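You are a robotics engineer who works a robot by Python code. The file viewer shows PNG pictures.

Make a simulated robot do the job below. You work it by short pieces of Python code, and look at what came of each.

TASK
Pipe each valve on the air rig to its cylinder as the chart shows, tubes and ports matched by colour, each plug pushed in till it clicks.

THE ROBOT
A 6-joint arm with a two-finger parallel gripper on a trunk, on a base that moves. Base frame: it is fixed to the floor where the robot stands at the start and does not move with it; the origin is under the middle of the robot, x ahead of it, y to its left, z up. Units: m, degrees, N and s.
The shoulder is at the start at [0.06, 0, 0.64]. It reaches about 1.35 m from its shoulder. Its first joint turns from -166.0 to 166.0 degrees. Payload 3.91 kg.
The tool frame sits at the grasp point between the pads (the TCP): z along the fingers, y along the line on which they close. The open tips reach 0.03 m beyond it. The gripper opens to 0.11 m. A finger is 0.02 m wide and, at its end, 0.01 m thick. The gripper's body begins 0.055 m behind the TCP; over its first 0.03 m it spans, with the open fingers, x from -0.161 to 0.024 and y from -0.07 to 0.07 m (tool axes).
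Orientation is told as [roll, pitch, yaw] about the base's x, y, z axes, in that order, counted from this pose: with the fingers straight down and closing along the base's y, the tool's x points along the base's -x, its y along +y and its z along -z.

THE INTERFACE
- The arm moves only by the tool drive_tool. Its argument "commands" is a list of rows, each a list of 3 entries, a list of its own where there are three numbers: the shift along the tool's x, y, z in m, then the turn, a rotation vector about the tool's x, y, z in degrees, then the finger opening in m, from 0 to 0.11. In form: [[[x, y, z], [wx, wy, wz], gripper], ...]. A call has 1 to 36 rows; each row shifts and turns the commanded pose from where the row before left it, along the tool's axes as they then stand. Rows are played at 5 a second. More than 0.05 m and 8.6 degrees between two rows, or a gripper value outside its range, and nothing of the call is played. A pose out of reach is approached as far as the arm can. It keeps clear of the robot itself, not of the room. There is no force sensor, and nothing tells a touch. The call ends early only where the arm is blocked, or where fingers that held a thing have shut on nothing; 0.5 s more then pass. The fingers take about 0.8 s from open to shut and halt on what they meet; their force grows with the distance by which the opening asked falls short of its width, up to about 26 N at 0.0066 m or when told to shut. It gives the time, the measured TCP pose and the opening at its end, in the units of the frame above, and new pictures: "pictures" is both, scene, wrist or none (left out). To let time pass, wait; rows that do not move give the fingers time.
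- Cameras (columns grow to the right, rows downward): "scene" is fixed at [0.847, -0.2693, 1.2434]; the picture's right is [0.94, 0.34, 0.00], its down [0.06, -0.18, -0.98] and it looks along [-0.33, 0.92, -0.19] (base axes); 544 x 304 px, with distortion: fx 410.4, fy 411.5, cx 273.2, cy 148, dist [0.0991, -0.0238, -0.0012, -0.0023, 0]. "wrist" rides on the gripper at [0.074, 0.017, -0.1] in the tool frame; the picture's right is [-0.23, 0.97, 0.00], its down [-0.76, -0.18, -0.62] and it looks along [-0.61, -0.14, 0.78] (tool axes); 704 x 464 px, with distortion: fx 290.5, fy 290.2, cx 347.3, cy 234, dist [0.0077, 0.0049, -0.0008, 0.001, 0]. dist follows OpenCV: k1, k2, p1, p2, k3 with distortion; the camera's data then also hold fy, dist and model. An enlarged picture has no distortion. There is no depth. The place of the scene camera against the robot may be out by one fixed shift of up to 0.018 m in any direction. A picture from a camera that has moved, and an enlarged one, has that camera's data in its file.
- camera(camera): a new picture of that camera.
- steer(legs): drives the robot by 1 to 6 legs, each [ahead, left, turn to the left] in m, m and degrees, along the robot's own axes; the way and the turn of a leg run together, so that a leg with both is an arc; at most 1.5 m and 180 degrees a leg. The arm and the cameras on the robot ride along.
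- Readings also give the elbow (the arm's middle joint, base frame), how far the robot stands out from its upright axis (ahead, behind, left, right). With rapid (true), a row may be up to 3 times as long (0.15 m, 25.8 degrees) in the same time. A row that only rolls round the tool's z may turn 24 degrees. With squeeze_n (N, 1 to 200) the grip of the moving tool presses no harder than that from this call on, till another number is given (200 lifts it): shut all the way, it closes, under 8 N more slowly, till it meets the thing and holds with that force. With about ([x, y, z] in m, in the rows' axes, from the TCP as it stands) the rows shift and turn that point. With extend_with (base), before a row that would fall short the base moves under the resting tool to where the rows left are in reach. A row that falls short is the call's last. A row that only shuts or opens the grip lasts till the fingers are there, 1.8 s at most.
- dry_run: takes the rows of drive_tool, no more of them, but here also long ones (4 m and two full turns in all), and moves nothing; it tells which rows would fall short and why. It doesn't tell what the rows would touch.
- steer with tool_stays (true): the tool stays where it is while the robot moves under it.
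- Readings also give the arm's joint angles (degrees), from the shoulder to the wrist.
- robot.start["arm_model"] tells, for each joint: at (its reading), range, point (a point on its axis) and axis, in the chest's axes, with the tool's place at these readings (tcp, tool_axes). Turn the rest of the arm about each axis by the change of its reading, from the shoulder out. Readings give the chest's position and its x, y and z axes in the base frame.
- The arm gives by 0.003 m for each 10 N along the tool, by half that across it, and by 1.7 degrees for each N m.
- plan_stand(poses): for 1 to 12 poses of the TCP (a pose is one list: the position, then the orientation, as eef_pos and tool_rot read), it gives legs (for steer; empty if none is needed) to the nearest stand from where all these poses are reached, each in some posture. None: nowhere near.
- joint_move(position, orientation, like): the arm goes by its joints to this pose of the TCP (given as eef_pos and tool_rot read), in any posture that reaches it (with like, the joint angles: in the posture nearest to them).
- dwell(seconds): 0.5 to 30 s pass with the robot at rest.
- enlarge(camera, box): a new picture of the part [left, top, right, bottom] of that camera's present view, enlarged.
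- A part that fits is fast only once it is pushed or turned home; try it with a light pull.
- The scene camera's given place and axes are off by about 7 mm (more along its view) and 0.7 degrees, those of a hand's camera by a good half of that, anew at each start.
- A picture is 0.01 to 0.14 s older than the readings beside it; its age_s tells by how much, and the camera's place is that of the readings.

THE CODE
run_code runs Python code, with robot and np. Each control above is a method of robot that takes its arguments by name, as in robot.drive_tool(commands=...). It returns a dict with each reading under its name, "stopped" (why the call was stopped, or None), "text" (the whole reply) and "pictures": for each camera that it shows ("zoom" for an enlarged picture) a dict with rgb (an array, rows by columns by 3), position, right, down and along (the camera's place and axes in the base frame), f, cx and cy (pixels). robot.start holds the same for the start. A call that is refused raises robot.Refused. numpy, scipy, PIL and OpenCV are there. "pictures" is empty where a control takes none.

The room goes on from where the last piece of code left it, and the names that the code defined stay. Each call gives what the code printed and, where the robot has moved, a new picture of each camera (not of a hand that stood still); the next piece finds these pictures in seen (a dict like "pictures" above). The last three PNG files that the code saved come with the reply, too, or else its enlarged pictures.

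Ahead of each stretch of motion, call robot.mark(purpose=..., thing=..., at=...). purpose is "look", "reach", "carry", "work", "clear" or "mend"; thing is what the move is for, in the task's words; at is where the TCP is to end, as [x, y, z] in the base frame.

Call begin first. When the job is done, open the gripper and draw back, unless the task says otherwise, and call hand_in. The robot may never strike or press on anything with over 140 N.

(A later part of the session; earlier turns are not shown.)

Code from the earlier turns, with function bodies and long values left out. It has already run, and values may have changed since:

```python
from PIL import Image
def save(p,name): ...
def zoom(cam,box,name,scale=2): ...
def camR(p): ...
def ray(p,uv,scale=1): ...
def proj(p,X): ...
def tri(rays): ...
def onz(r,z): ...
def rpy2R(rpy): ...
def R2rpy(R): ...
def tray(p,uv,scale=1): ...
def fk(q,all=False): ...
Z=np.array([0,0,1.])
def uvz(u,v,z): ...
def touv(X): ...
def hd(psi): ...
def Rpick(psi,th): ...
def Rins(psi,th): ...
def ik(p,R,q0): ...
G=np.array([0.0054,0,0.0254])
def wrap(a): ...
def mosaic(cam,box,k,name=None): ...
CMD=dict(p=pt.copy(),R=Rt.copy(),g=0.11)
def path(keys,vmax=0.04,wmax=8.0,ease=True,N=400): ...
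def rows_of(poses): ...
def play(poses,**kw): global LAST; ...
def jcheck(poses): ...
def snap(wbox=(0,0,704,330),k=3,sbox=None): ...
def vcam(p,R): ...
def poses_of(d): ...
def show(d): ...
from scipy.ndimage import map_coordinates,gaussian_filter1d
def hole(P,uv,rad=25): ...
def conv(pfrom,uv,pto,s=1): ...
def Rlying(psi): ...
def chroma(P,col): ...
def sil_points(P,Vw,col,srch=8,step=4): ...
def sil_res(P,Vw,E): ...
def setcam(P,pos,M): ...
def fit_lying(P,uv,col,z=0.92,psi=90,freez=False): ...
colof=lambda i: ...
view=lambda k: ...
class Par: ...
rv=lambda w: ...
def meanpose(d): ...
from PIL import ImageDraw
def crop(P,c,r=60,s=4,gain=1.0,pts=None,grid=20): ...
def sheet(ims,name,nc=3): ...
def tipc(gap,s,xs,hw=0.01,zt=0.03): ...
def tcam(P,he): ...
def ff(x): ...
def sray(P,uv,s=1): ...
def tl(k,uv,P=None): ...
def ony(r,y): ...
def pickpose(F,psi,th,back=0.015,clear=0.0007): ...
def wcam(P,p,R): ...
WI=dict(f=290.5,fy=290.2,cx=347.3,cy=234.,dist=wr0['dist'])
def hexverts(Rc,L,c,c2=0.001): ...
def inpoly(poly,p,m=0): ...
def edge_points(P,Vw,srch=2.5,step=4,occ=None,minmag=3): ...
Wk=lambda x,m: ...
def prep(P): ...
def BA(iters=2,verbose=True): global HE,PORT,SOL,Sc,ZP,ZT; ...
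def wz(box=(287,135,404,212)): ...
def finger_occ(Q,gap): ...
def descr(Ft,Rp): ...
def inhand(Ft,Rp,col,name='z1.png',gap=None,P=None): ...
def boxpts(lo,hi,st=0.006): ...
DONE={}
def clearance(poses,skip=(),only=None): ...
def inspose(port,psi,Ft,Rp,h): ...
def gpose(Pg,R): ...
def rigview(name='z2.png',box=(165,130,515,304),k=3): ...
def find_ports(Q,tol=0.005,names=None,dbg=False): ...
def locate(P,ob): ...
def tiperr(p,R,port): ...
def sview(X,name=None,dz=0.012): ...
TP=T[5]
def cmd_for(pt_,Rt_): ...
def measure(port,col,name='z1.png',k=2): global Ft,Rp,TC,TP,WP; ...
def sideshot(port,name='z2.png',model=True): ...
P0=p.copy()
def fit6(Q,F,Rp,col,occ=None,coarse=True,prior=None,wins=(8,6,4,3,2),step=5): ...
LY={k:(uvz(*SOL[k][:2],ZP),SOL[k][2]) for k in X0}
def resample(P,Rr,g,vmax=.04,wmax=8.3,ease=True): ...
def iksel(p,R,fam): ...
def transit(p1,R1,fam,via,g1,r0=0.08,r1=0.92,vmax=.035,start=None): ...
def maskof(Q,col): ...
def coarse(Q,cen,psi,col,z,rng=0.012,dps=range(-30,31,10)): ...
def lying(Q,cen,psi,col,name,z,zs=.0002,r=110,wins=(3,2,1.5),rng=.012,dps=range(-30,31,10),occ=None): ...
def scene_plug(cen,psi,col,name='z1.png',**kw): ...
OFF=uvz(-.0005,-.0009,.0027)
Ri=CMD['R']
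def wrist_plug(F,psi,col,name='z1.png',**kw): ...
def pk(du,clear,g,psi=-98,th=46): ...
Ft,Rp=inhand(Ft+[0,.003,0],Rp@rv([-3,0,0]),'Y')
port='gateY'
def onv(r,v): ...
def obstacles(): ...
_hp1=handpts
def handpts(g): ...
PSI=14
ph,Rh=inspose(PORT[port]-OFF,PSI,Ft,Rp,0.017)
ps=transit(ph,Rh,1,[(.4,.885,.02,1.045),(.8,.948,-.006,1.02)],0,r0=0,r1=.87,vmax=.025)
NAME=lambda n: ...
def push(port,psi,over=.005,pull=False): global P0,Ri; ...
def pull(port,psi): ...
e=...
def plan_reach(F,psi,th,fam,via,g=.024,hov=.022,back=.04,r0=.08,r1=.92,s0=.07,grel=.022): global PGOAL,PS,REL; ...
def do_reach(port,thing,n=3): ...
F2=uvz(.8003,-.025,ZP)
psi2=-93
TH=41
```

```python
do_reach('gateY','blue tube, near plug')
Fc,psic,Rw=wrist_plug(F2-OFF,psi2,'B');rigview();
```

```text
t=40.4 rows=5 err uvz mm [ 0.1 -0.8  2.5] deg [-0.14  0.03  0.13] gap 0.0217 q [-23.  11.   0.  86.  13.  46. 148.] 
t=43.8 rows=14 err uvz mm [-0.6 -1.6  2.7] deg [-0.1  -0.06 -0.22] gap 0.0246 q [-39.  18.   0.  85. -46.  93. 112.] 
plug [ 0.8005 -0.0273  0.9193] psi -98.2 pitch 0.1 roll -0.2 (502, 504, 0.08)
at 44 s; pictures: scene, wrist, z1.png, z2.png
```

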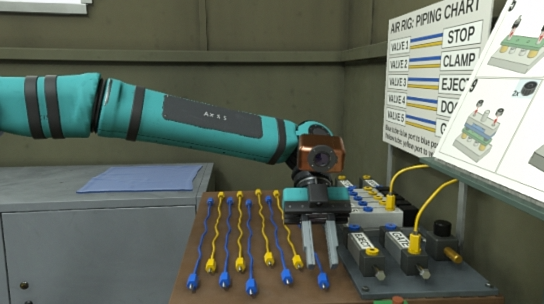

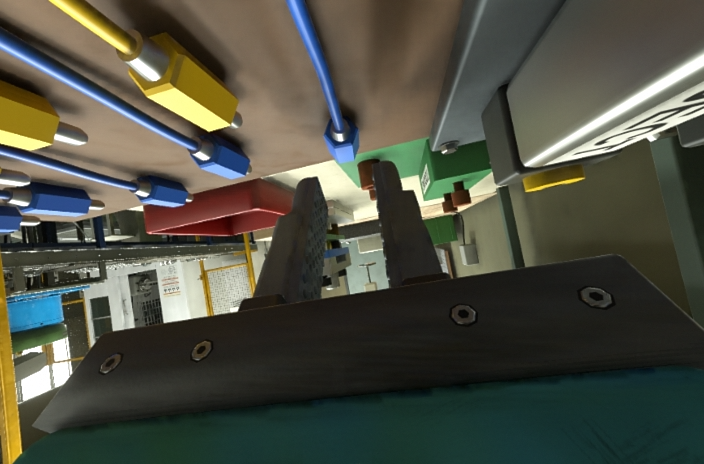

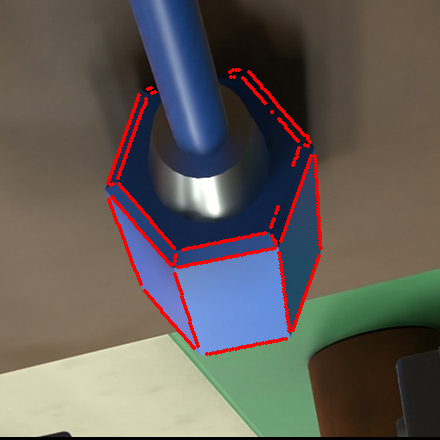

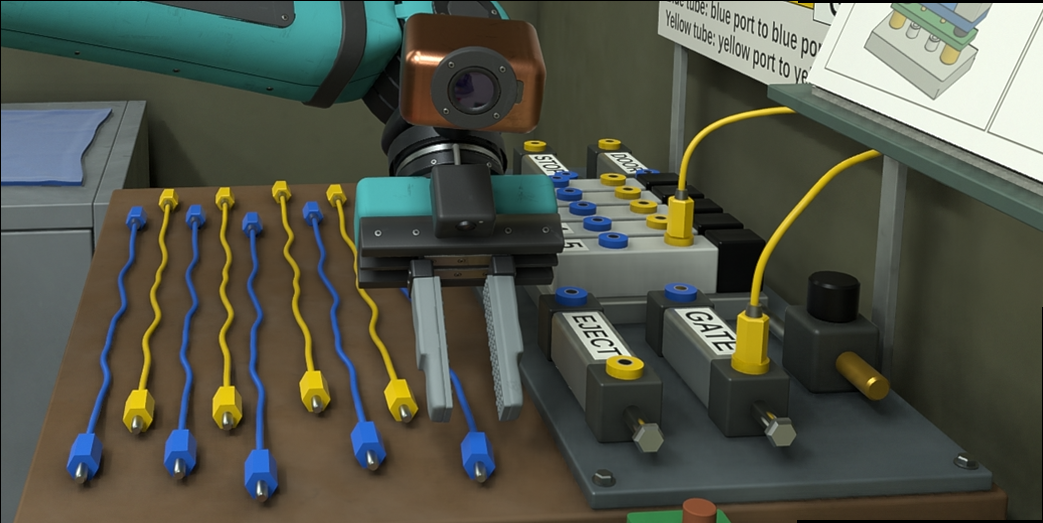

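```python
def grasp(Fc,psic,Rw,th,col,psi=None,clear=.0008,g=.022,back=.0155,minclear=0.002):
    global Ft,Rp
    psi=psic if psi is None else psi
    gp=Fc-hd(psic)*back;p,R=pickpose(gp+hd(psi)*.015,psi,th,clear=clear)
    if clearance([(p+OFF+Z*.003,R,g)])<minclear: print('NOT MOVED');return False
    h=CMD['p'][2]-p[2];g=g if abs(g-CMD['g'])>=.003 else CMD['g']
    play([(p+Z*max(h*.7,.014),R,g),(p+Z*.006,R,g),(p+Z*.001,R,g),(p,R,g),(p,R,0)])
    F_=R.T@(gp+hd(psi)*back-p);Ft,Rp=inhand(F_,R.T@Rlying(psi),col,gap=.0145);return True
def plan_carry(port,psi,fam,via,r0=.1,r1=.9,vmax=.028,h=.017):
    global PS,PSI,PORTN,PH
    PSI,PORTN=psi,port;PH,Rh=inspose(PORT[port]-OFF,psi,Ft,Rp,h)
    PS=transit(PH,Rh,fam,via,0,r0=r0,r1=r1,vmax=vmax)
    jcheck(PS);clearance([(a+OFF,b,c) for a,b,c in PS]);clearance([(PH+OFF-Z*h,Rh,.022)],skip=[port]);print(len(PS),'rows; q end',np.round(iksel(PH-Z*h,Rh,fam)))
if grasp(Fc,psic,Rw,42,'B',psi=-96):
    plan_carry('gateB',18,1,[(.3,.805,-.025,1.02),(.62,.885,.03,1.06),(.87,.949,.093,1.025)],r0=.1,r1=.9)
```

```text
clear mm: {'finger': (3.4, 'table', 0), 'body': (6.1, 'eject', 0), 'copper': (124.2, 'eject', 0), 'cam': (20.4, 'eject', 0), 'wrist': (41.4, 'eject', 0)}
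t=45.4 rows=5 err uvz mm [0.  0.3 3.5] deg [-0.1   0.01  0.1 ] gap 0.0148 q [-38.  20.   0.  86. -45.  93. 114.] 
in hand theta 41.89 side -0.21 roll 0.1 | back 15.8 depth 6.4 y -0.1 (214, 219, 0.06)
joints ok [-38.  14.   0.  72. -45.  41. 110.] [-29.  20.   0.  85.  12.  96. 161.] max step [1. 1. 0. 2. 5. 7. 5.]
clear mm: {'finger': (13.3, 'table', 0), 'body': (16.0, 'eject', 0), 'copper': (27.9, 'plug8n', 17), 'cam': (18.8, 'eject', 0), 'wrist': (49.9, 'eject', 0)}
clear mm: {'finger': (6.4, 'gate', 0), 'body': (48.7, 'eject', 0), 'copper': (10.9, 'plug8n', 0), 'cam': (134.6, 'chart', 0), 'wrist': (90.4, 'eject', 0)}
18 rows; q end [-31.  16.   0.  85.  13.  39. 160.]
at 45 s; pictures: scene, wrist, z1.png
```

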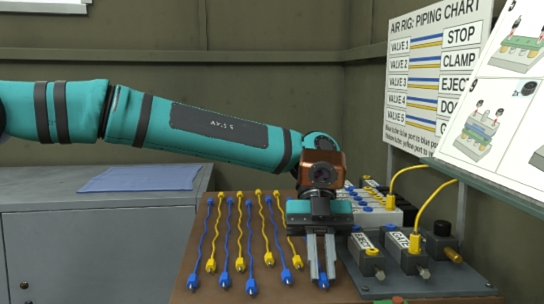

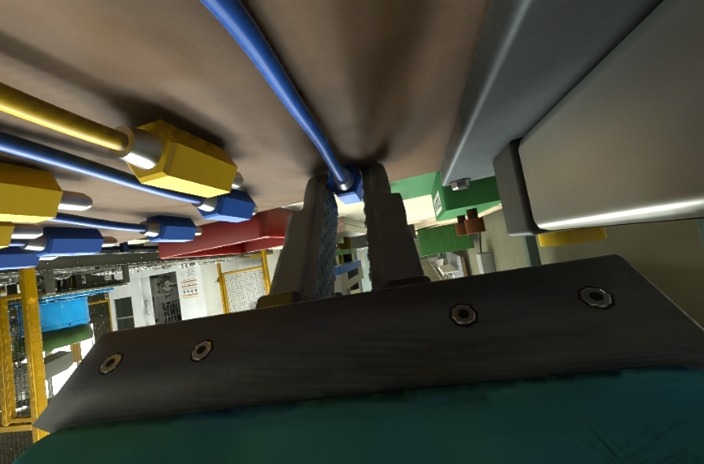

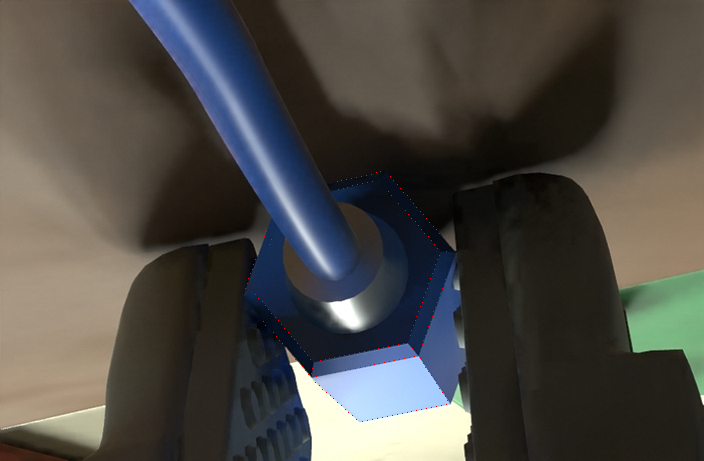

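```python
def do_carry(col,ps=None):
    global e
    robot.mark(purpose='carry',thing=('blue' if col=='B' else 'yellow')+' tube plug to '+NAME(PORTN),at=PH.tolist())
    play(PS if ps is None else ps);e=measure(PORTN,col);sideshot(PORTN);rigview('z3.png')
do_carry('B')
```

```text
t=49.6 rows=18 err uvz mm [ 0.4 -1.2  4. ] deg [-0.19 -0.39  0.03] gap 0.0148 q [-30.  15.   0.  83.  12.  41. 161.] 
in hand theta 42.32 side 0.15 roll -0.2 | back 15.7 depth 6.4 y -0.1 (231, 233, 0.07)
ports ['v1B', 'v2B', 'v3B', 'v4B', 'v5B', 'v1Y', 'v2Y', 'v3Y', 'v4Y'] maxres 3.1 | vs reading [ 0.4  0.  -0.3] [-0.1  -0.08  0.1 ] | vs cmd [ 0.9 -1.8  4.1] [-0.19 -0.34  0.09]
tip-port mm [ 1.52 -1.29  6.56] tilt [ 0.05 -0.68]
at 50 s; pictures: scene, wrist, z1.png, z2.png, z3.png
```

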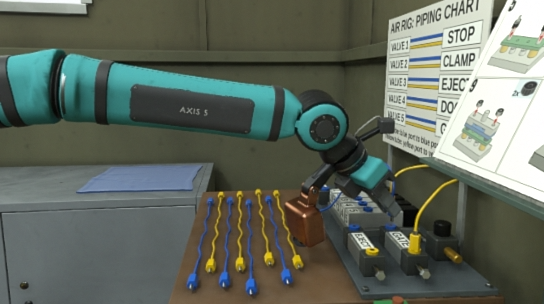

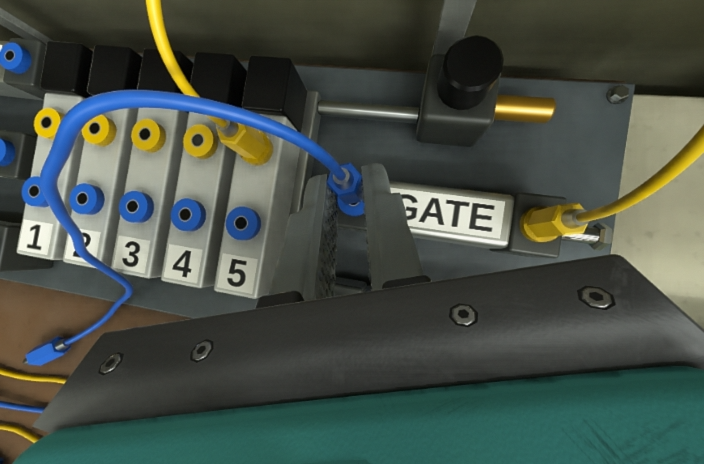

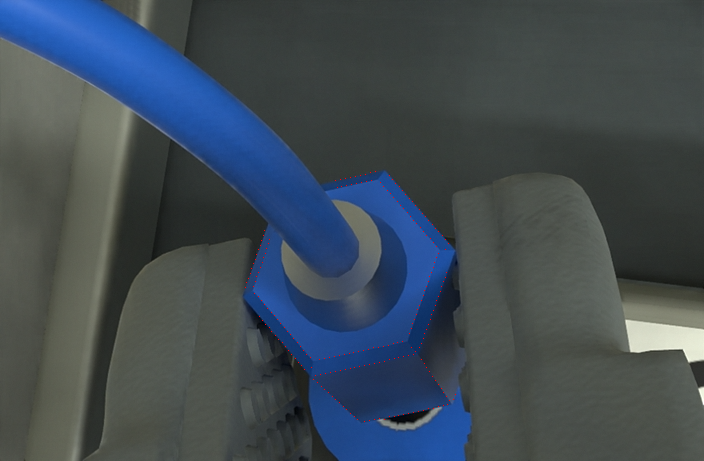

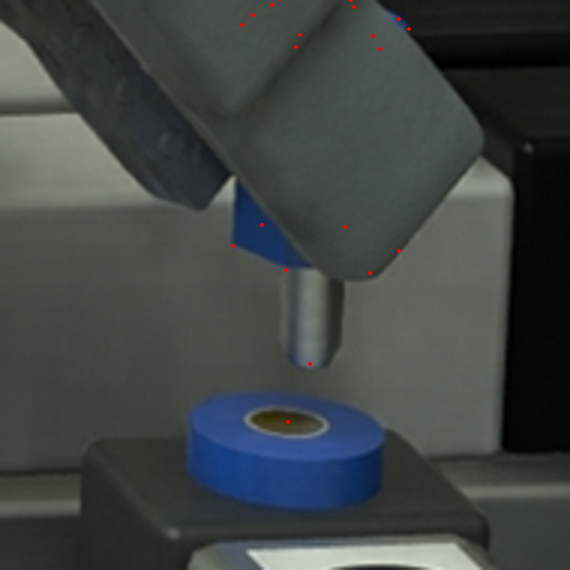

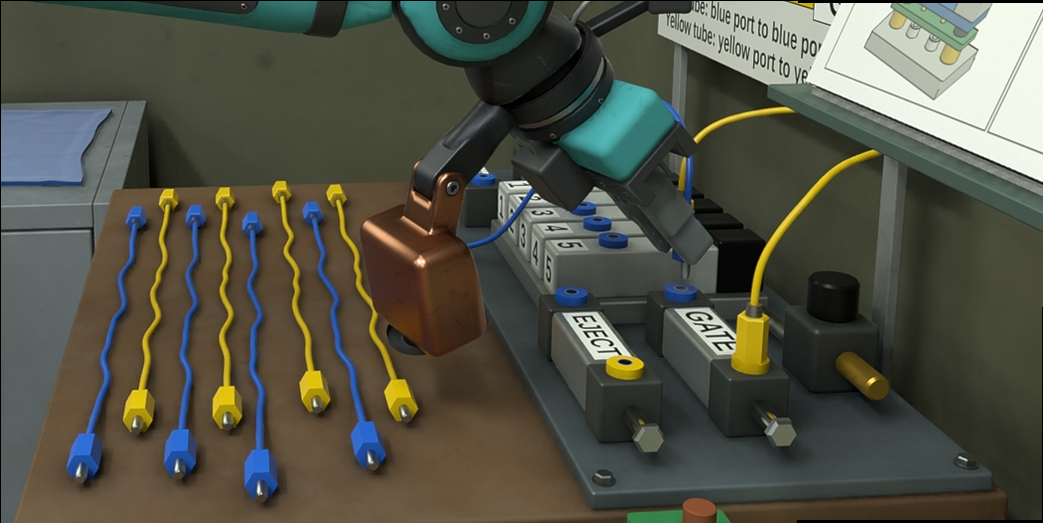

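```python
def push(port,psi,over=.005):
    global P0,Ri
    P0,Ri=cmd_for(*inspose(PORT[port],psi,Ft,Rp,0.0));p,R=P0,Ri
    robot.mark(purpose='work',thing='push plug into '+NAME(port)+' till it clicks',at=p.tolist())
    play([(p+Z*.0125,R,0),(p+Z*.008,R,0),(p+Z*.003,R,0),(p-Z*.0015+hd(psi)*.0006,R,0),(p-Z*over+hd(psi)*.001,R,0)])
def insert(col,tube):
    global e
    port=PORTN
    if np.linalg.norm(e[:2])>.001:
        p,R=cmd_for(*inspose(PORT[port],PSI,Ft,Rp,0.0145));play([(p,R,0)]);e=measure(port,col)
        if np.linalg.norm(e[:2])>.0013: sideshot(port);print('still off');return False
    push(port,PSI);e=measure(port,col)
    if e[2]>-.0112: sideshot(port);print('NOT HOME');return False
    pull(port,PSI);e=measure(port,col);sideshot(port)
    if e[2]>-.0112: print('CAME OUT?');return False
    DONE[port]=tube;print('seated and holds');return True
insert('B',9)
Qw=wcam(WI,*TP);cen=onz(ray(Qw,(45,354)),ZP);print(touv(cen))
```

```text
t=50.3 rows=1 err uvz mm [ 0.  -0.6  3.2] deg [-0.04 -0.37  0.16] gap 0.0148 q [-30.  15.   0.  84.  14.  40. 160.] 
in hand theta 42.29 side 0.14 roll -0.2 | back 15.7 depth 6.4 y -0.1 (231, 232, 0.05)
ports ['v2B', 'v3B', 'v4B', 'v5B', 'v1Y', 'v2Y', 'v3Y', 'v4Y'] maxres 2.7 | vs reading [ 0.2 -0.4  0.6] [-0.08 -0.07  0.06] | vs cmd [ 0.6 -1.5  3.1] [-0.09 -0.32  0.15]
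tip-port mm [-0.32  0.44  1.59] tilt [0.   0.13]
t=51.7 rows=5 err uvz mm [-0.5 -2.4  6.4] deg [ 0.18 -0.88  0.35] gap 0.0148 q [-30.  15.   0.  85.  14.  38. 160.] 
in hand theta 42.34 side 0.14 roll -0.2 | back 15.7 depth 6.4 y -0.1 (231, 232, 0.04)
ports ['v2B', 'v3B', 'v4B', 'v5B', 'v1Y', 'v2Y', 'v3Y', 'v4Y'] maxres 3.1 | vs reading [0.4 0.1 0.9] [-0.02 -0.21  0.08] | vs cmd [-0.6 -2.   7.5] [ 0.1  -0.78  0.24]
tip-port mm [  0.06   0.   -12.42] tilt [0.41 0.17]
t=52.5 rows=1 err uvz mm [ 1.2 -1.8 -0.5] deg [ 0.   -0.09  0.22] gap 0.0148 q [-30.  15.   0.  85.  14.  39. 160.] 
in hand theta 42.34 side 0.13 roll -0.2 | back 15.7 depth 6.4 y -0.1 (232, 233, 0.05)
ports ['v2B', 'v3B', 'v4B', 'v5B', 'v1Y', 'v2Y', 'v3Y', 'v4Y'] maxres 2.8 | vs reading [-0.2  0.2  0.7] [-0.09 -0.08  0.05] | vs cmd [ 1.2 -1.3  0.4] [-0.11 -0.14  0.16]
tip-port mm [  0.03   0.09 -12.77] tilt [-0.23 -0.03]
seated and holds
[0.8082 0.3196 0.9223]
at 52 s; pictures: scene, wrist, z1.png, z2.png
```

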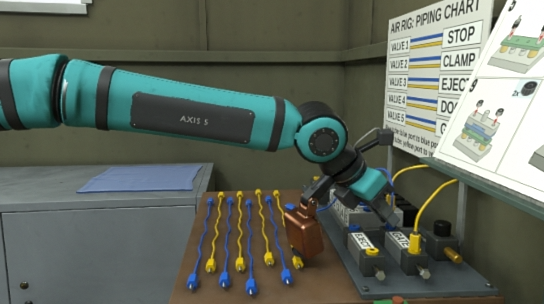

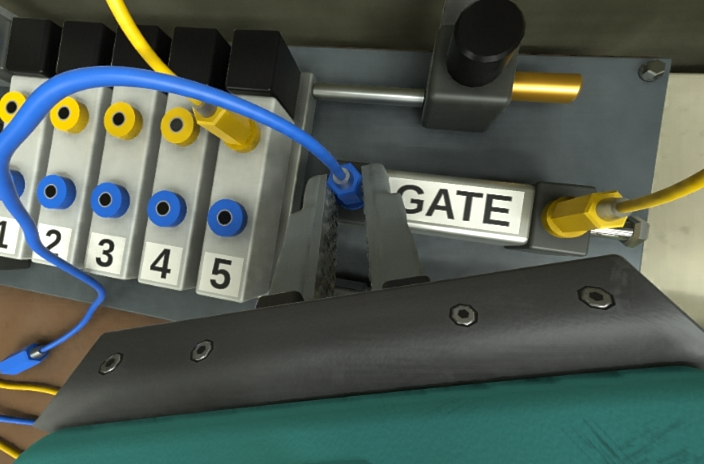

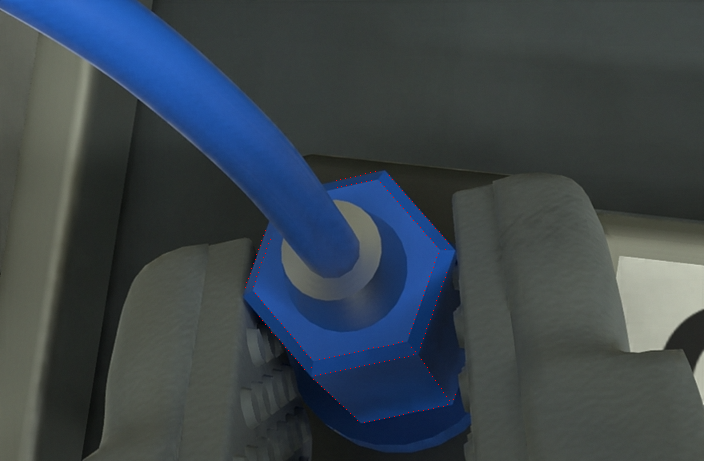

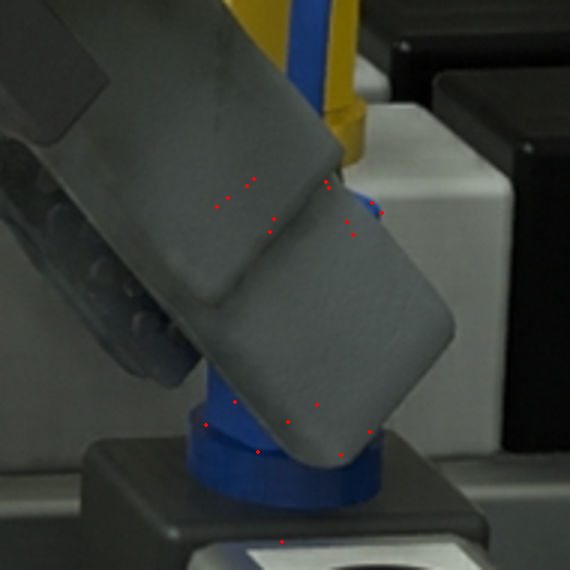

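```python
def scan(F,psi,fam,ths=(40,43,46),ds=(0,5,10),g=.022):
    for th in ths:
        for d_ in ds:
            s_=psi+d_*fam;p,R=pickpose(F-hd(psi)*.0155+hd(s_)*.015,s_,th);print(th,round(s_),np.round(iksel(p,R,fam))[4:],end=' ');clearance([(p,R,g)])
Q=wcam(prep(mosaic('wrist',(0,300,176,416),4)),*TP)
F2,psi2,_=lying(Q,cen,110,'B','z1.png',ZP,r=120,dps=(-15,0,15))
LY.pop((9,'f'));scan(F2,psi2,-1)
```

```text
plug [0.795  0.3468 0.9222] psi 123.2 pitch 0.1 roll 0.0 (254, 254, 0.09)
40 123 [  47.   97. -111.] clear mm: {'finger': (0.4, 'table', 0), 'body': (-7.1, 'valves', 0), 'copper': (117.0, 'valves', 0), 'cam': (-2.8, 'manifold', 0), 'wrist': (8.4, 'valves', 0)}
40 118 [  48.   93. -109.] clear mm: {'finger': (0.4, 'table', 0), 'body': (-5.8, 'valves', 0), 'copper': (117.4, 'valves', 0), 'cam': (9.3, 'manifold', 0), 'wrist': (13.8, 'valves', 0)}
40 113 [  49.   88. -106.] clear mm: {'finger': (0.4, 'table', 0), 'body': (-4.2, 'valves', 0), 'copper': (118.0, 'valves', 0), 'cam': (12.0, 'plate', 0), 'wrist': (18.9, 'valves', 0)}
43 123 [  44.   96. -111.] clear mm: {'finger': (0.4, 'table', 0), 'body': (-4.4, 'valves', 0), 'copper': (121.1, 'valves', 0), 'cam': (0.3, 'valves', 0), 'wrist': (14.7, 'valves', 0)}
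43 118 [  45.   92. -108.] clear mm: {'finger': (0.4, 'table', 0), 'body': (-2.8, 'valves', 0), 'copper': (121.1, 'valves', 0), 'cam': (11.0, 'manifold', 0), 'wrist': (19.1, 'valves', 0)}
43 113 [  46.   88. -105.] clear mm: {'finger': (0.4, 'table', 0), 'body': (-1.2, 'valves', 0), 'copper': (121.3, 'valves', 0), 'cam': (19.4, 'plate', 0), 'wrist': (24.1, 'valves', 0)}
46 123 [  42.   95. -110.] clear mm: {'finger': (0.4, 'table', 0), 'body': (-2.8, 'valves', 0), 'copper': (125.4, 'valves', 0), 'cam': (2.4, 'valves', 0), 'wrist': (21.0, 'valves', 0)}
46 118 [  43.   91. -107.] clear mm: {'finger': (0.4, 'table', 0), 'body': (0.3, 'valves', 0), 'copper': (125.0, 'valves', 0), 'cam': (14.5, 'valves', 0), 'wrist': (24.8, 'valves', 0)}
46 113 [  44.   87. -104.] clear mm: {'finger': (0.4, 'table', 0), 'body': (2.8, 'valves', 0), 'copper': (123.7, 'clamp', 0), 'cam': (26.7, 'plate', 0), 'wrist': (29.6, 'valves', 0)}
at 52 s; pictures: z1.png
```

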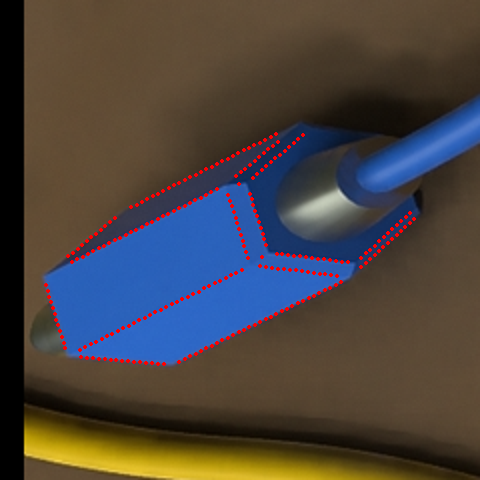

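```python
TH=47;Fg=F2-hd(psi2)*.0155+hd(113)*.015
plan_reach(Fg,113,TH,-1,[(.3,.80,.10,1.07),(.6,.77,.24,1.07),(.9,.795,.33,.99)],g=.026)
```

```text
joints ok [ -40.    4.    0.   71.   13.   40. -102.] [-29.  25.   0.  88.  43.  92. 161.] max step [1. 3. 0. 2. 1. 3. 9.]
clear mm: {'finger': (4.7, 'gateB', 0), 'body': (17.4, 'valves', 36), 'copper': (24.7, 'plug8n', 0), 'cam': (31.0, 'valves', 36), 'wrist': (49.6, 'valves', 36)}
clear mm: {'finger': (0.4, 'table', 0), 'body': (4.0, 'valves', 0), 'copper': (123.5, 'clamp', 0), 'cam': (28.6, 'valves', 0), 'wrist': (31.5, 'valves', 0)}
37 rows; every row is in reach
at 52 s; pictures: scene, wrist
```

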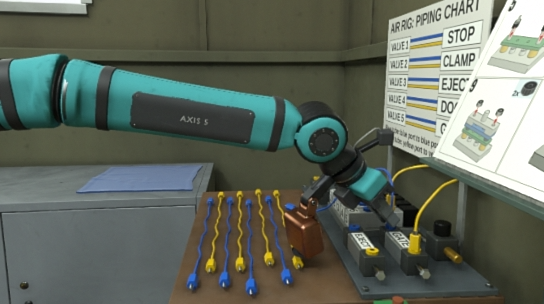

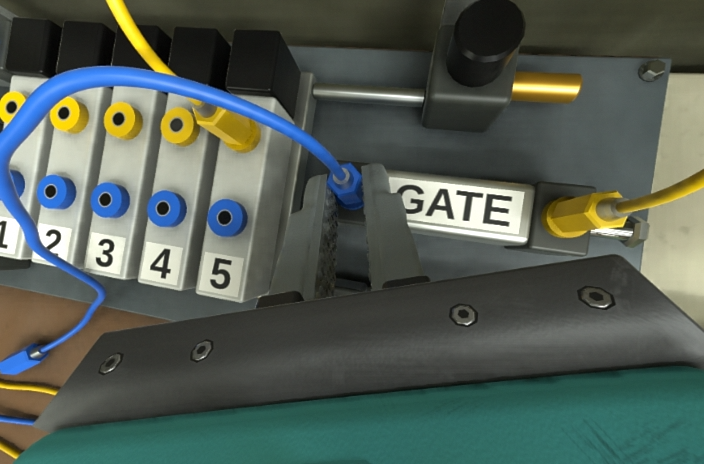

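```python
do_reach('gateB','blue tube, free plug')
Fc,psic,Rw=wrist_plug(F2-OFF,psi2,'B');rigview();
```

```text
t=54.1 rows=5 err uvz mm [-0.  -0.6  2.5] deg [-0.15 -0.12 -0.12] gap 0.0217 q [-30.   9.   0.  87.  13.  44. 156.] 
t=61.5 rows=34 err uvz mm [-0.  -0.9  2.8] deg [ 0.18 -0.16 -0.1 ] gap 0.0259 q [ -40.   24.    0.   75.   42.   88. -102.] 
plug [0.7957 0.3486 0.9199] psi 123.1 pitch 0.1 roll 0.1 (467, 474, 0.07)
at 62 s; pictures: scene, wrist, z1.png, z2.png
```

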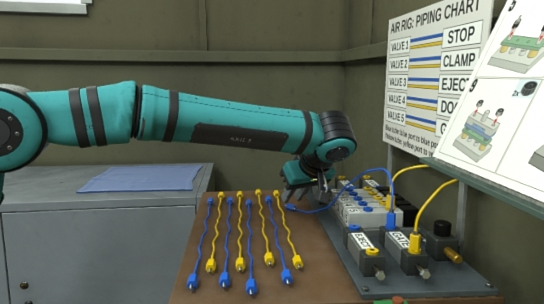

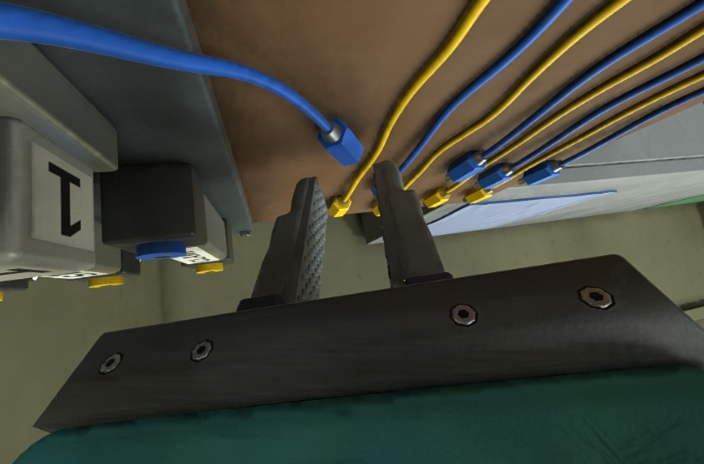

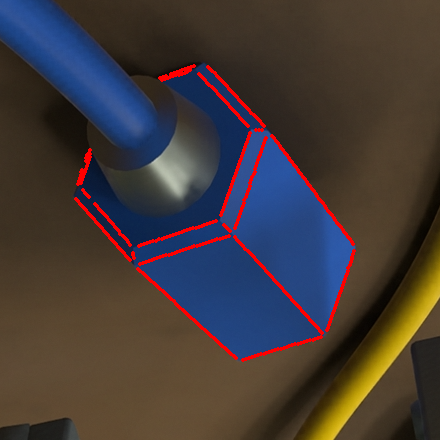

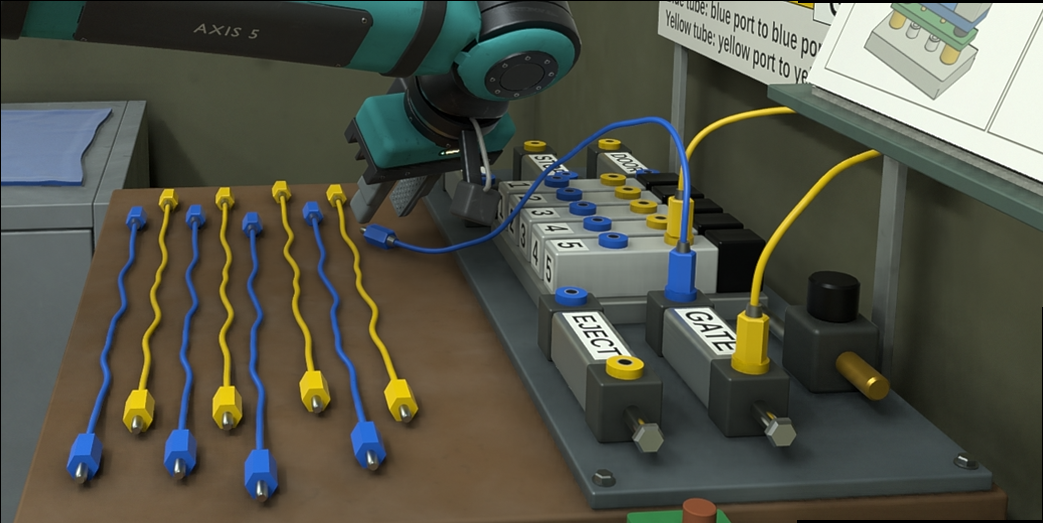

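```python
def foot(Fc,psic,psi,g,col2,back=.0155,name='z1.png'):
    """lateral places (tool y, mm) of tubes of colour col2 across the fingertips' landing line"""
    gp=Fc-hd(psic)*back;y=Rpick(psi,45)[:,1];c=proj(wcam(WI,CMD['p'],CMD['R']),gp)[0]
    Q=wcam(mosaic('wrist',(c[0]-88,c[1]-58,c[0]+88,c[1]+58),4),CMD['p'],CMD['R']);m=maskof(Q,col2);ys=np.arange(-.04,.04,.0005)
    for h in (-.005,-.003):
      for a in (-.003,.003):
        uv=proj(Q,gp+Z*h+hd(psi)*a+ys[:,None]*y);v=map_coordinates(m,uv.T[::-1],order=0)>0;k=np.nonzero(np.diff(np.r_[0,v,0]))[0].reshape(-1,2)
        print('h',h,'a',a,[(round(ys[i]*1e3,1),round(ys[j-1]*1e3,1)) for i,j in k])
    im=Image.fromarray(Q['rgb']);dr=ImageDraw.Draw(im)
    for s in (1,-1): dr.polygon([tuple(x) for x in proj(Q,np.array([gp-Z*.005+hd(psi)*a+y*s*b for a,b in [(-.004,g/2),(.004,g/2),(.004,g/2+.012),(-.004,g/2+.012)]]))],outline='red')
    im.save(name)
foot(Fc,psic,113,.022,'Y')
```

```text
h -0.005 a -0.003 [(np.float64(27.0), np.float64(30.5))]
h -0.005 a 0.003 [(np.float64(25.0), np.float64(28.5))]
h -0.003 a -0.003 [(np.float64(25.5), np.float64(29.0))]
h -0.003 a 0.003 [(np.float64(23.0), np.float64(27.0))]
at 62 s; pictures: z1.png
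```

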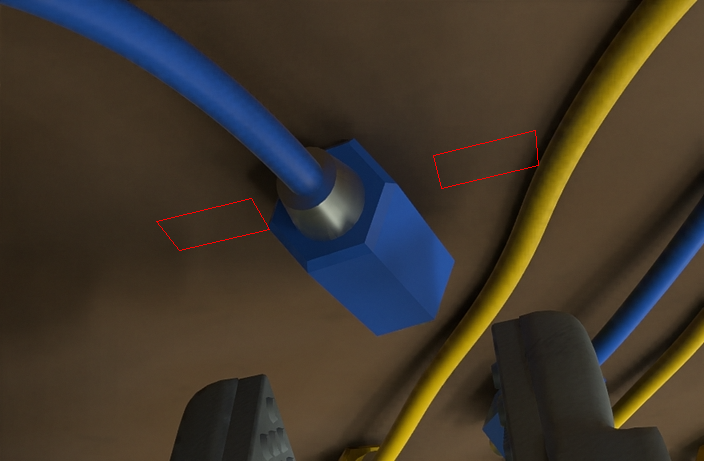

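```python
if grasp(Fc,psic,Rw,47,'B',psi=113,clear=.0018,back=.0165):
    plan_carry('v5B',-4,-1,[(.25,.80,.32,1.0),(.6,.85,.22,1.07),(.87,.925,.156,1.04)],r0=.12,r1=.9)
```

```text
clear mm: {'finger': (5.0, 'table', 0), 'body': (4.9, 'valves', 0), 'copper': (127.3, 'clamp', 0), 'cam': (28.4, 'valves', 0), 'wrist': (34.9, 'valves', 0)}
t=63.1 rows=5 err uvz mm [ 0.3 -0.4  1.5] deg [ 0.03 -0.07  0.13] gap 0.0147 q [ -40.   24.    0.   77.   43.   87. -104.] 
in hand theta 47.21 side -1.85 roll -0.9 | back 17.4 depth 5.4 y -0.2 (215, 221, 0.06)
joints ok [ -43.   13.    0.   69.  -26.   38. -148.] [ -40.   25.    0.   86.   43.   90. -101.] max step [1. 2. 0. 3. 6. 6. 4.]
clear mm: {'finger': (15.1, 'table', 0), 'body': (11.4, 'valves', 0), 'copper': (39.1, 'table', 17), 'cam': (31.2, 'valves', 0), 'wrist': (43.9, 'valves', 0)}
clear mm: {'finger': (5.2, 'valves', 0), 'body': (64.3, 'valves', 0), 'copper': (22.1, 'table', 0), 'cam': (144.6, 'v5Y', 0), 'wrist': (111.9, 'valves', 0)}
18 rows; q end [ -41.   13.    0.   88.  -27.   37. -146.]
at 63 s; pictures: scene, wrist, z1.png
```

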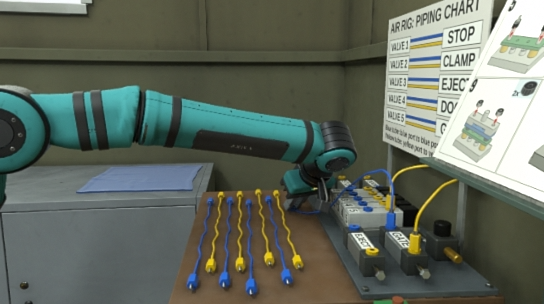

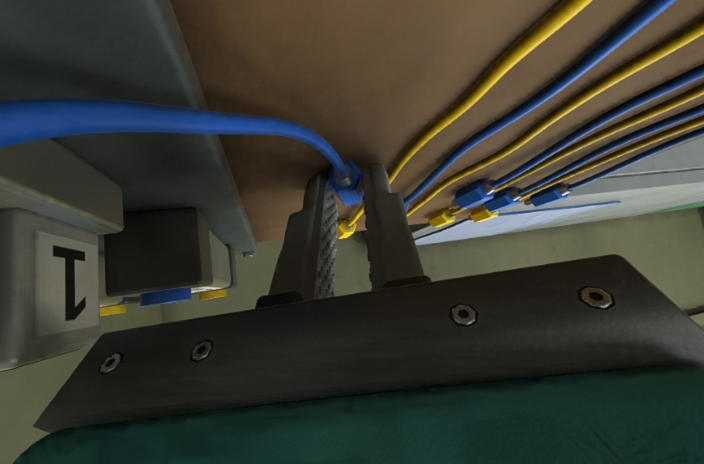

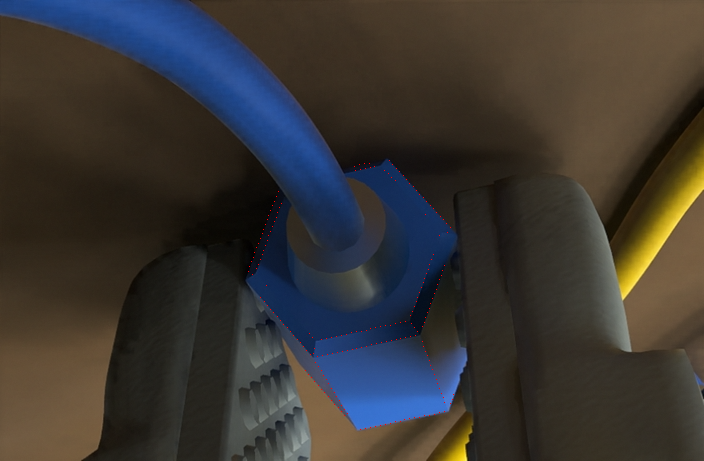

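```python
def plan_carry(port,psi,fam,via,r0=.1,r1=.88,vmax=.028,h=.0155,up=.025,sl_=.88):
    global PS,PSI,PORTN,PH
    PSI,PORTN=psi,port;PH,Rh=inspose(PORT[port]-OFF,psi,Ft,Rp,h)
    PS=transit(PH,Rh,fam,via+[(sl_,*(touv(PH+Rh@G)+[0,0,up]))],0,r0=r0,r1=r1,vmax=np.interp(np.linspace(0,1,240),[0,sl_-.1,sl_,1],[vmax,vmax,.016,.014]))
    jcheck(PS);clearance([(a+OFF,b,c) for a,b,c in PS]);clearance([(PH+OFF-Z*h,Rh,.022)],skip=[port]);print(len(PS),'rows; q end',np.round(iksel(PH-Z*h,Rh,fam)))
OFF=uvz(-.0003,-.0012,.0028)
plan_carry('v5B',-4,-1,[(.25,.80,.32,1.0),(.6,.855,.21,1.065)],r0=.12)
do_carry('B')
```

```text
joints ok [ -43.   13.    0.   70.  -26.   38. -148.] [ -40.   25.    0.   86.   43.   90. -101.] max step [1. 2. 0. 2. 6. 6. 4.]
clear mm: {'finger': (15.3, 'table', 0), 'body': (11.4, 'valves', 0), 'copper': (37.6, 'table', 18), 'cam': (31.0, 'valves', 0), 'wrist': (43.9, 'valves', 0)}
clear mm: {'finger': (5.2, 'valves', 0), 'body': (64.3, 'valves', 0), 'copper': (22.1, 'table', 0), 'cam': (144.6, 'v5Y', 0), 'wrist': (111.9, 'valves', 0)}
19 rows; q end [ -41.   13.    0.   88.  -27.   37. -146.]
t=67.4 rows=19 err uvz mm [-1.  -1.2  4. ] deg [ 0.01 -0.22  0.02] gap 0.0144 q [ -41.   13.    0.   86.  -26.   38. -147.] 
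in hand theta 47.59 side -0.78 roll -0.7 | back 17.5 depth 5.3 y -0.2 (238, 241, 0.09)
ports ['stopB', 'doorB', 'v1B', 'v2B', 'v3B', 'v1Y', 'v2Y', 'v3Y', 'v4Y', 'ejectB', 'ejectY'] maxres 3.6 | vs reading [ 1.2  0.5 -0.2] [-0.03 -0.02 -0.04] | vs cmd [ 0.8 -1.1  2.9] [-0.04 -0.17 -0.03]
tip-port mm [ 1.12 -0.4   3.62] tilt [-0.29 -1.08]
at 67 s; pictures: scene, wrist, z1.png, z2.png, z3.png
```

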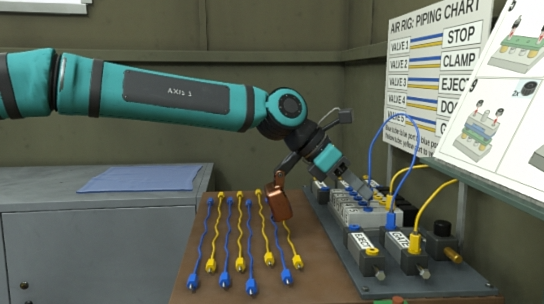

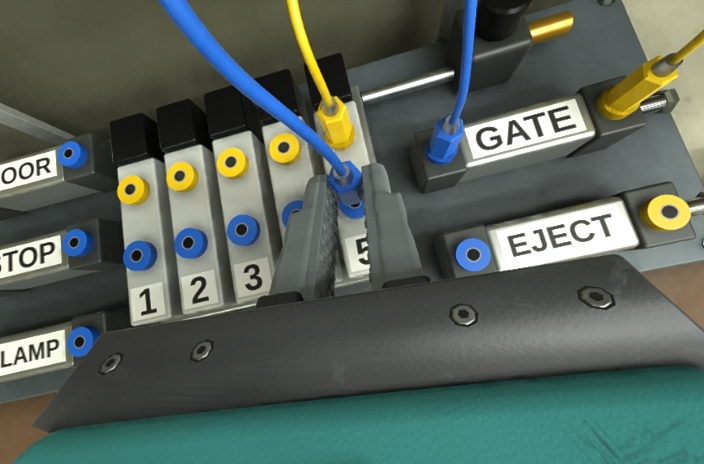

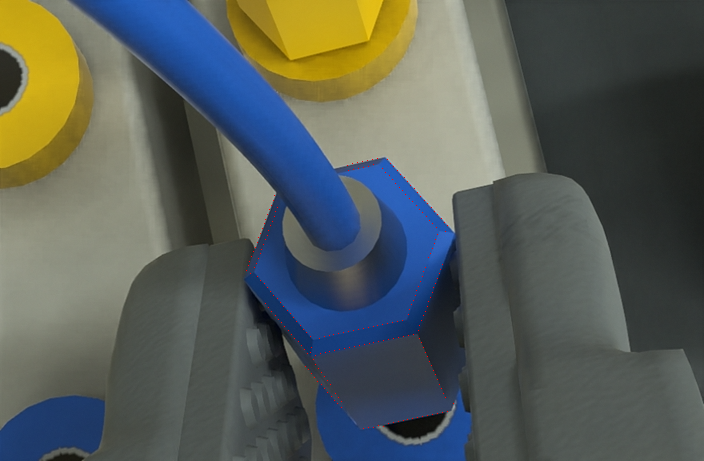

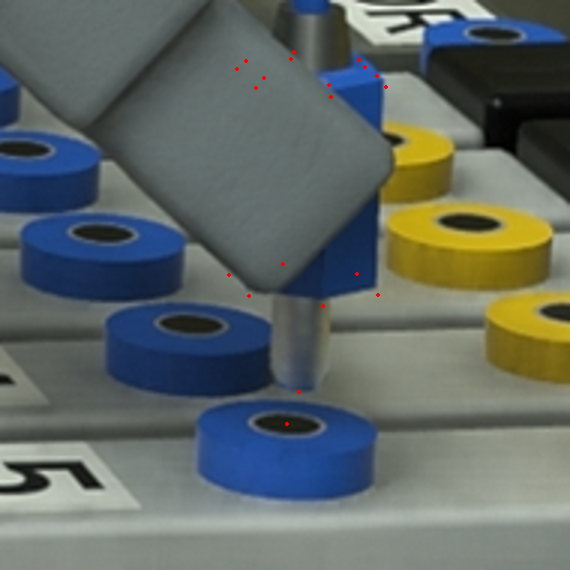

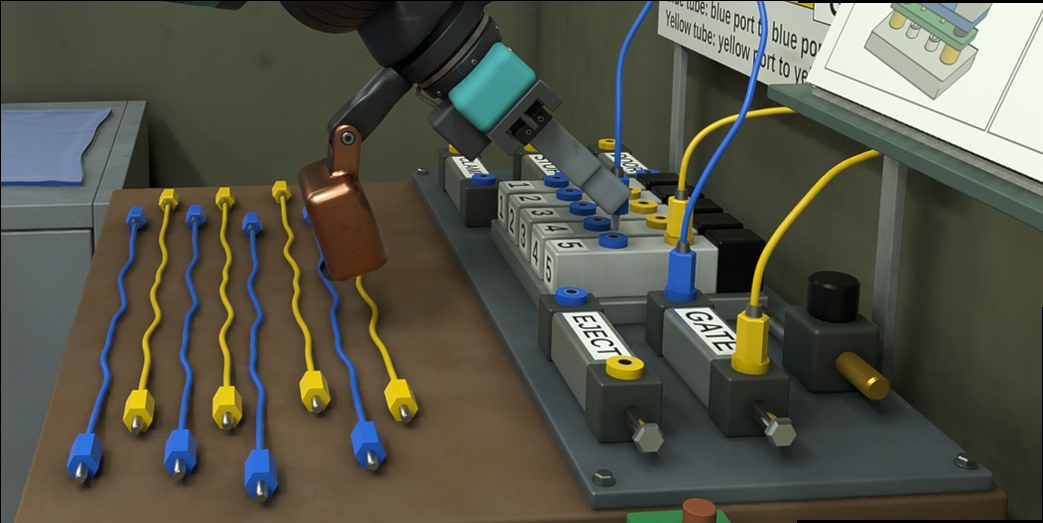

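```python
def insert(col,tube):
    global e
    port=PORTN
    if np.linalg.norm(e[:2])>.0016:
        p,R=cmd_for(*inspose(PORT[port],PSI,Ft,Rp,0.014));play([(p,R,0)]);e=measure(port,col)
        if np.linalg.norm(e[:2])>.0013: sideshot(port);print('still off');return False
    push(port,PSI);e=measure(port,col)
    if e[2]>-.0114: sideshot(port);print('NOT HOME');return False
    pull(port,PSI);e=measure(port,col);sideshot(port)
    if e[2]>-.0114: print('CAME OUT?');return False
    DONE[port]=tube;print('seated and holds');return True
if insert('B',9):
    F2,psi2=LY.pop((8,'n'));TH=39
    plan_reach(F2,psi2,TH,1,[(.3,.80,.14,1.06),(.6,.76,.08,1.05),(.9,.773,.055,.98)],g=.022)
```

```text
t=68.8 rows=5 err uvz mm [-1.2  0.1  5.4] deg [-0.22 -0.57 -0.07] gap 0.0144 q [ -41.   13.    0.   88.  -27.   36. -145.] 
in hand theta 47.11 side -0.76 roll -0.8 | back 17.5 depth 5.3 y -0.2 (244, 244, 0.07)
ports ['stopB', 'doorB', 'v1B', 'v2B', 'v3B', 'v4B', 'v1Y', 'v2Y', 'v3Y', 'v4Y', 'ejectB'] maxres 3.3 | vs reading [ 0.8 -0.6  0.1] [-0.09 -0.1  -0.02] | vs cmd [-0.3 -0.6  6.7] [-0.23 -0.49 -0.12]
tip-port mm [  0.34   0.14 -13.06] tilt [ 0.8  -0.24]
t=69.3 rows=1 err uvz mm [ 0.5  0.  -1.4] deg [-0.19  0.13 -0.16] gap 0.0144 q [ -41.   13.    0.   88.  -26.   36. -146.] 
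in hand theta 47.13 side -0.73 roll -0.8 | back 17.5 depth 5.3 y -0.2 (242, 243, 0.08)
ports ['stopB', 'doorB', 'v1B', 'v2B', 'v3B', 'v4B', 'v1Y', 'v2Y', 'v3Y', 'v4Y', 'ejectB'] maxres 3.1 | vs reading [ 0.9 -0.6  0.7] [-0.13  0.06 -0.06] | vs cmd [ 1.5 -0.7 -0.1] [-0.29  0.17 -0.18]
tip-port mm [  0.24   0.13 -13.06] tilt [ 0.12 -0.33]
seated and holds
joints ok [ -46.    5.    0.   83.  -47.   37. -146.] [-41.  18.   0.  91. -25.  98. 115.] max step [1. 3. 0. 3. 1. 3. 9.]
clear mm: {'finger': (6.9, 'v5B', 0), 'body': (45.1, 'eject', 34), 'copper': (33.6, 'table', 0), 'cam': (40.3, 'table', 34), 'wrist': (84.2, 'table', 34)}
clear mm: {'finger': (0.5, 'table', 0), 'body': (37.8, 'eject', 0), 'copper': (130.9, 'eject', 0), 'cam': (18.3, 'table', 0), 'wrist': (62.2, 'table', 0)}
35 rows; every row is in reach
at 69 s; pictures: scene, wrist, z1.png, z2.png
```

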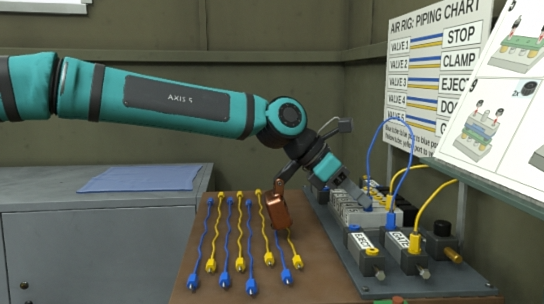

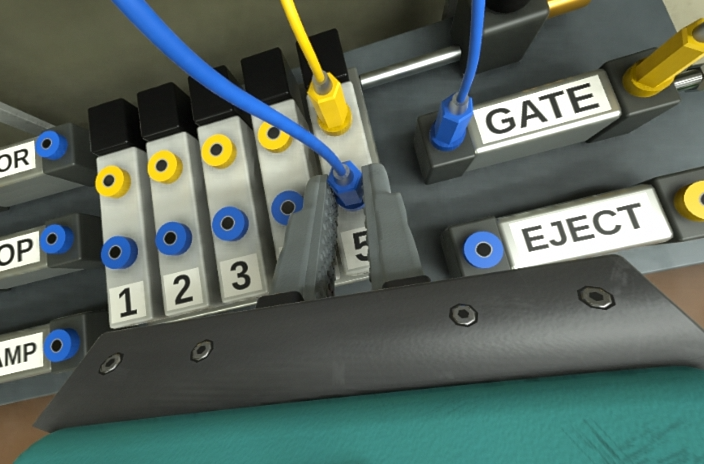

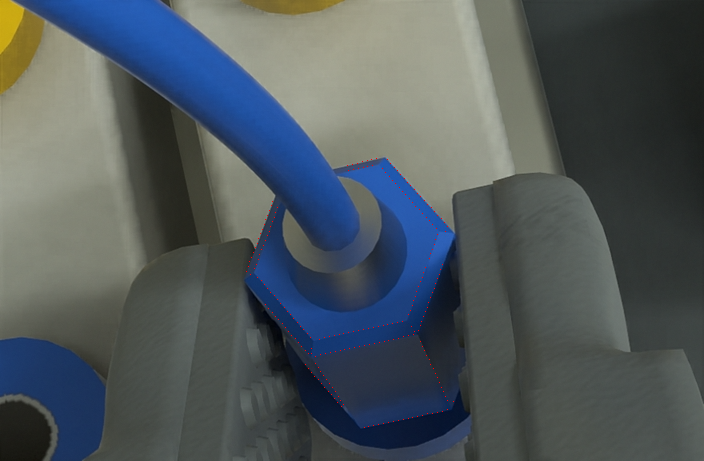

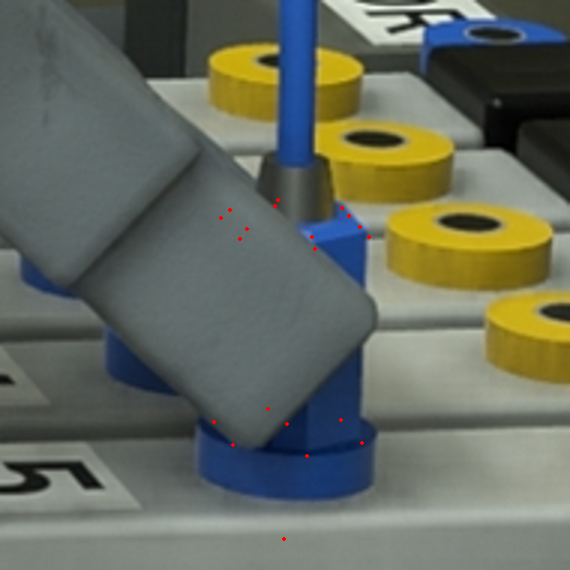

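```python
def reachmax(ps,part='copper'):
    X=np.array([touv(p+handpts(.02)[part]@R.T) for p,R,g in ps]).reshape(-1,3);print(part,'max u at',X[X[:,0].argmax()])
plan_reach(F2,psi2,TH,1,[(.3,.78,.14,1.05),(.6,.735,.08,1.04),(.9,.77,.055,.975)],g=.022);reachmax(PS)
do_reach('v5B','yellow tube, near plug')
Fc,psic,Rw=wrist_plug(F2-OFF,psi2,'Y',None);rigview();foot(Fc,psic,psic,.022,'B')
```

```text
joints ok [ -46.    3.    0.   85.  -47.   37. -146.] [-41.  18.   0.  93. -25.  97. 115.] max step [1. 3. 0. 2. 1. 3. 9.]
clear mm: {'finger': (6.8, 'v5B', 0), 'body': (45.1, 'eject', 34), 'copper': (34.0, 'table', 0), 'cam': (40.3, 'table', 34), 'wrist': (84.2, 'table', 34)}
clear mm: {'finger': (0.5, 'table', 0), 'body': (37.8, 'eject', 0), 'copper': (130.9, 'eject', 0), 'cam': (18.3, 'table', 0), 'wrist': (62.2, 'table', 0)}
35 rows; every row is in reach
copper max u at [0.8844 0.1302 1.1626]
t=70.9 rows=5 err uvz mm [ 1.1 -0.7  0.8] deg [-0.04 -0.26 -0.07] gap 0.0218 q [ -42.    6.    0.   92.  -26.   41. -139.] 
t=77.9 rows=32 err uvz mm [ 0.8 -1.2  3.4] deg [-0.1  -0.31  0.12] gap 0.0218 q [-44.  17.   0.  88. -47.  95. 115.] 
plug [0.772  0.0397 0.9193] psi -90.8 pitch -0.0 roll -0.3 (482, 484, 0.08)
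h -0.005 a -0.003 [(np.float64(-28.0), np.float64(-27.5)), (np.float64(-26.5), np.float64(-25.0))]
h -0.005 a 0.003 [(np.float64(-28.5), np.float64(-28.0)), (np.float64(-26.5), np.float64(-25.0))]
h -0.003 a -0.003 [(np.float64(-26.5), np.float64(-26.5)), (np.float64(-25.0), np.float64(-23.5))]
h -0.003 a 0.003 [(np.float64(-27.0), np.float64(-27.0)), (np.float64(-25.5), np.float64(-24.0))]
at 78 s; pictures: scene, wrist, z2.png, z1.png
```

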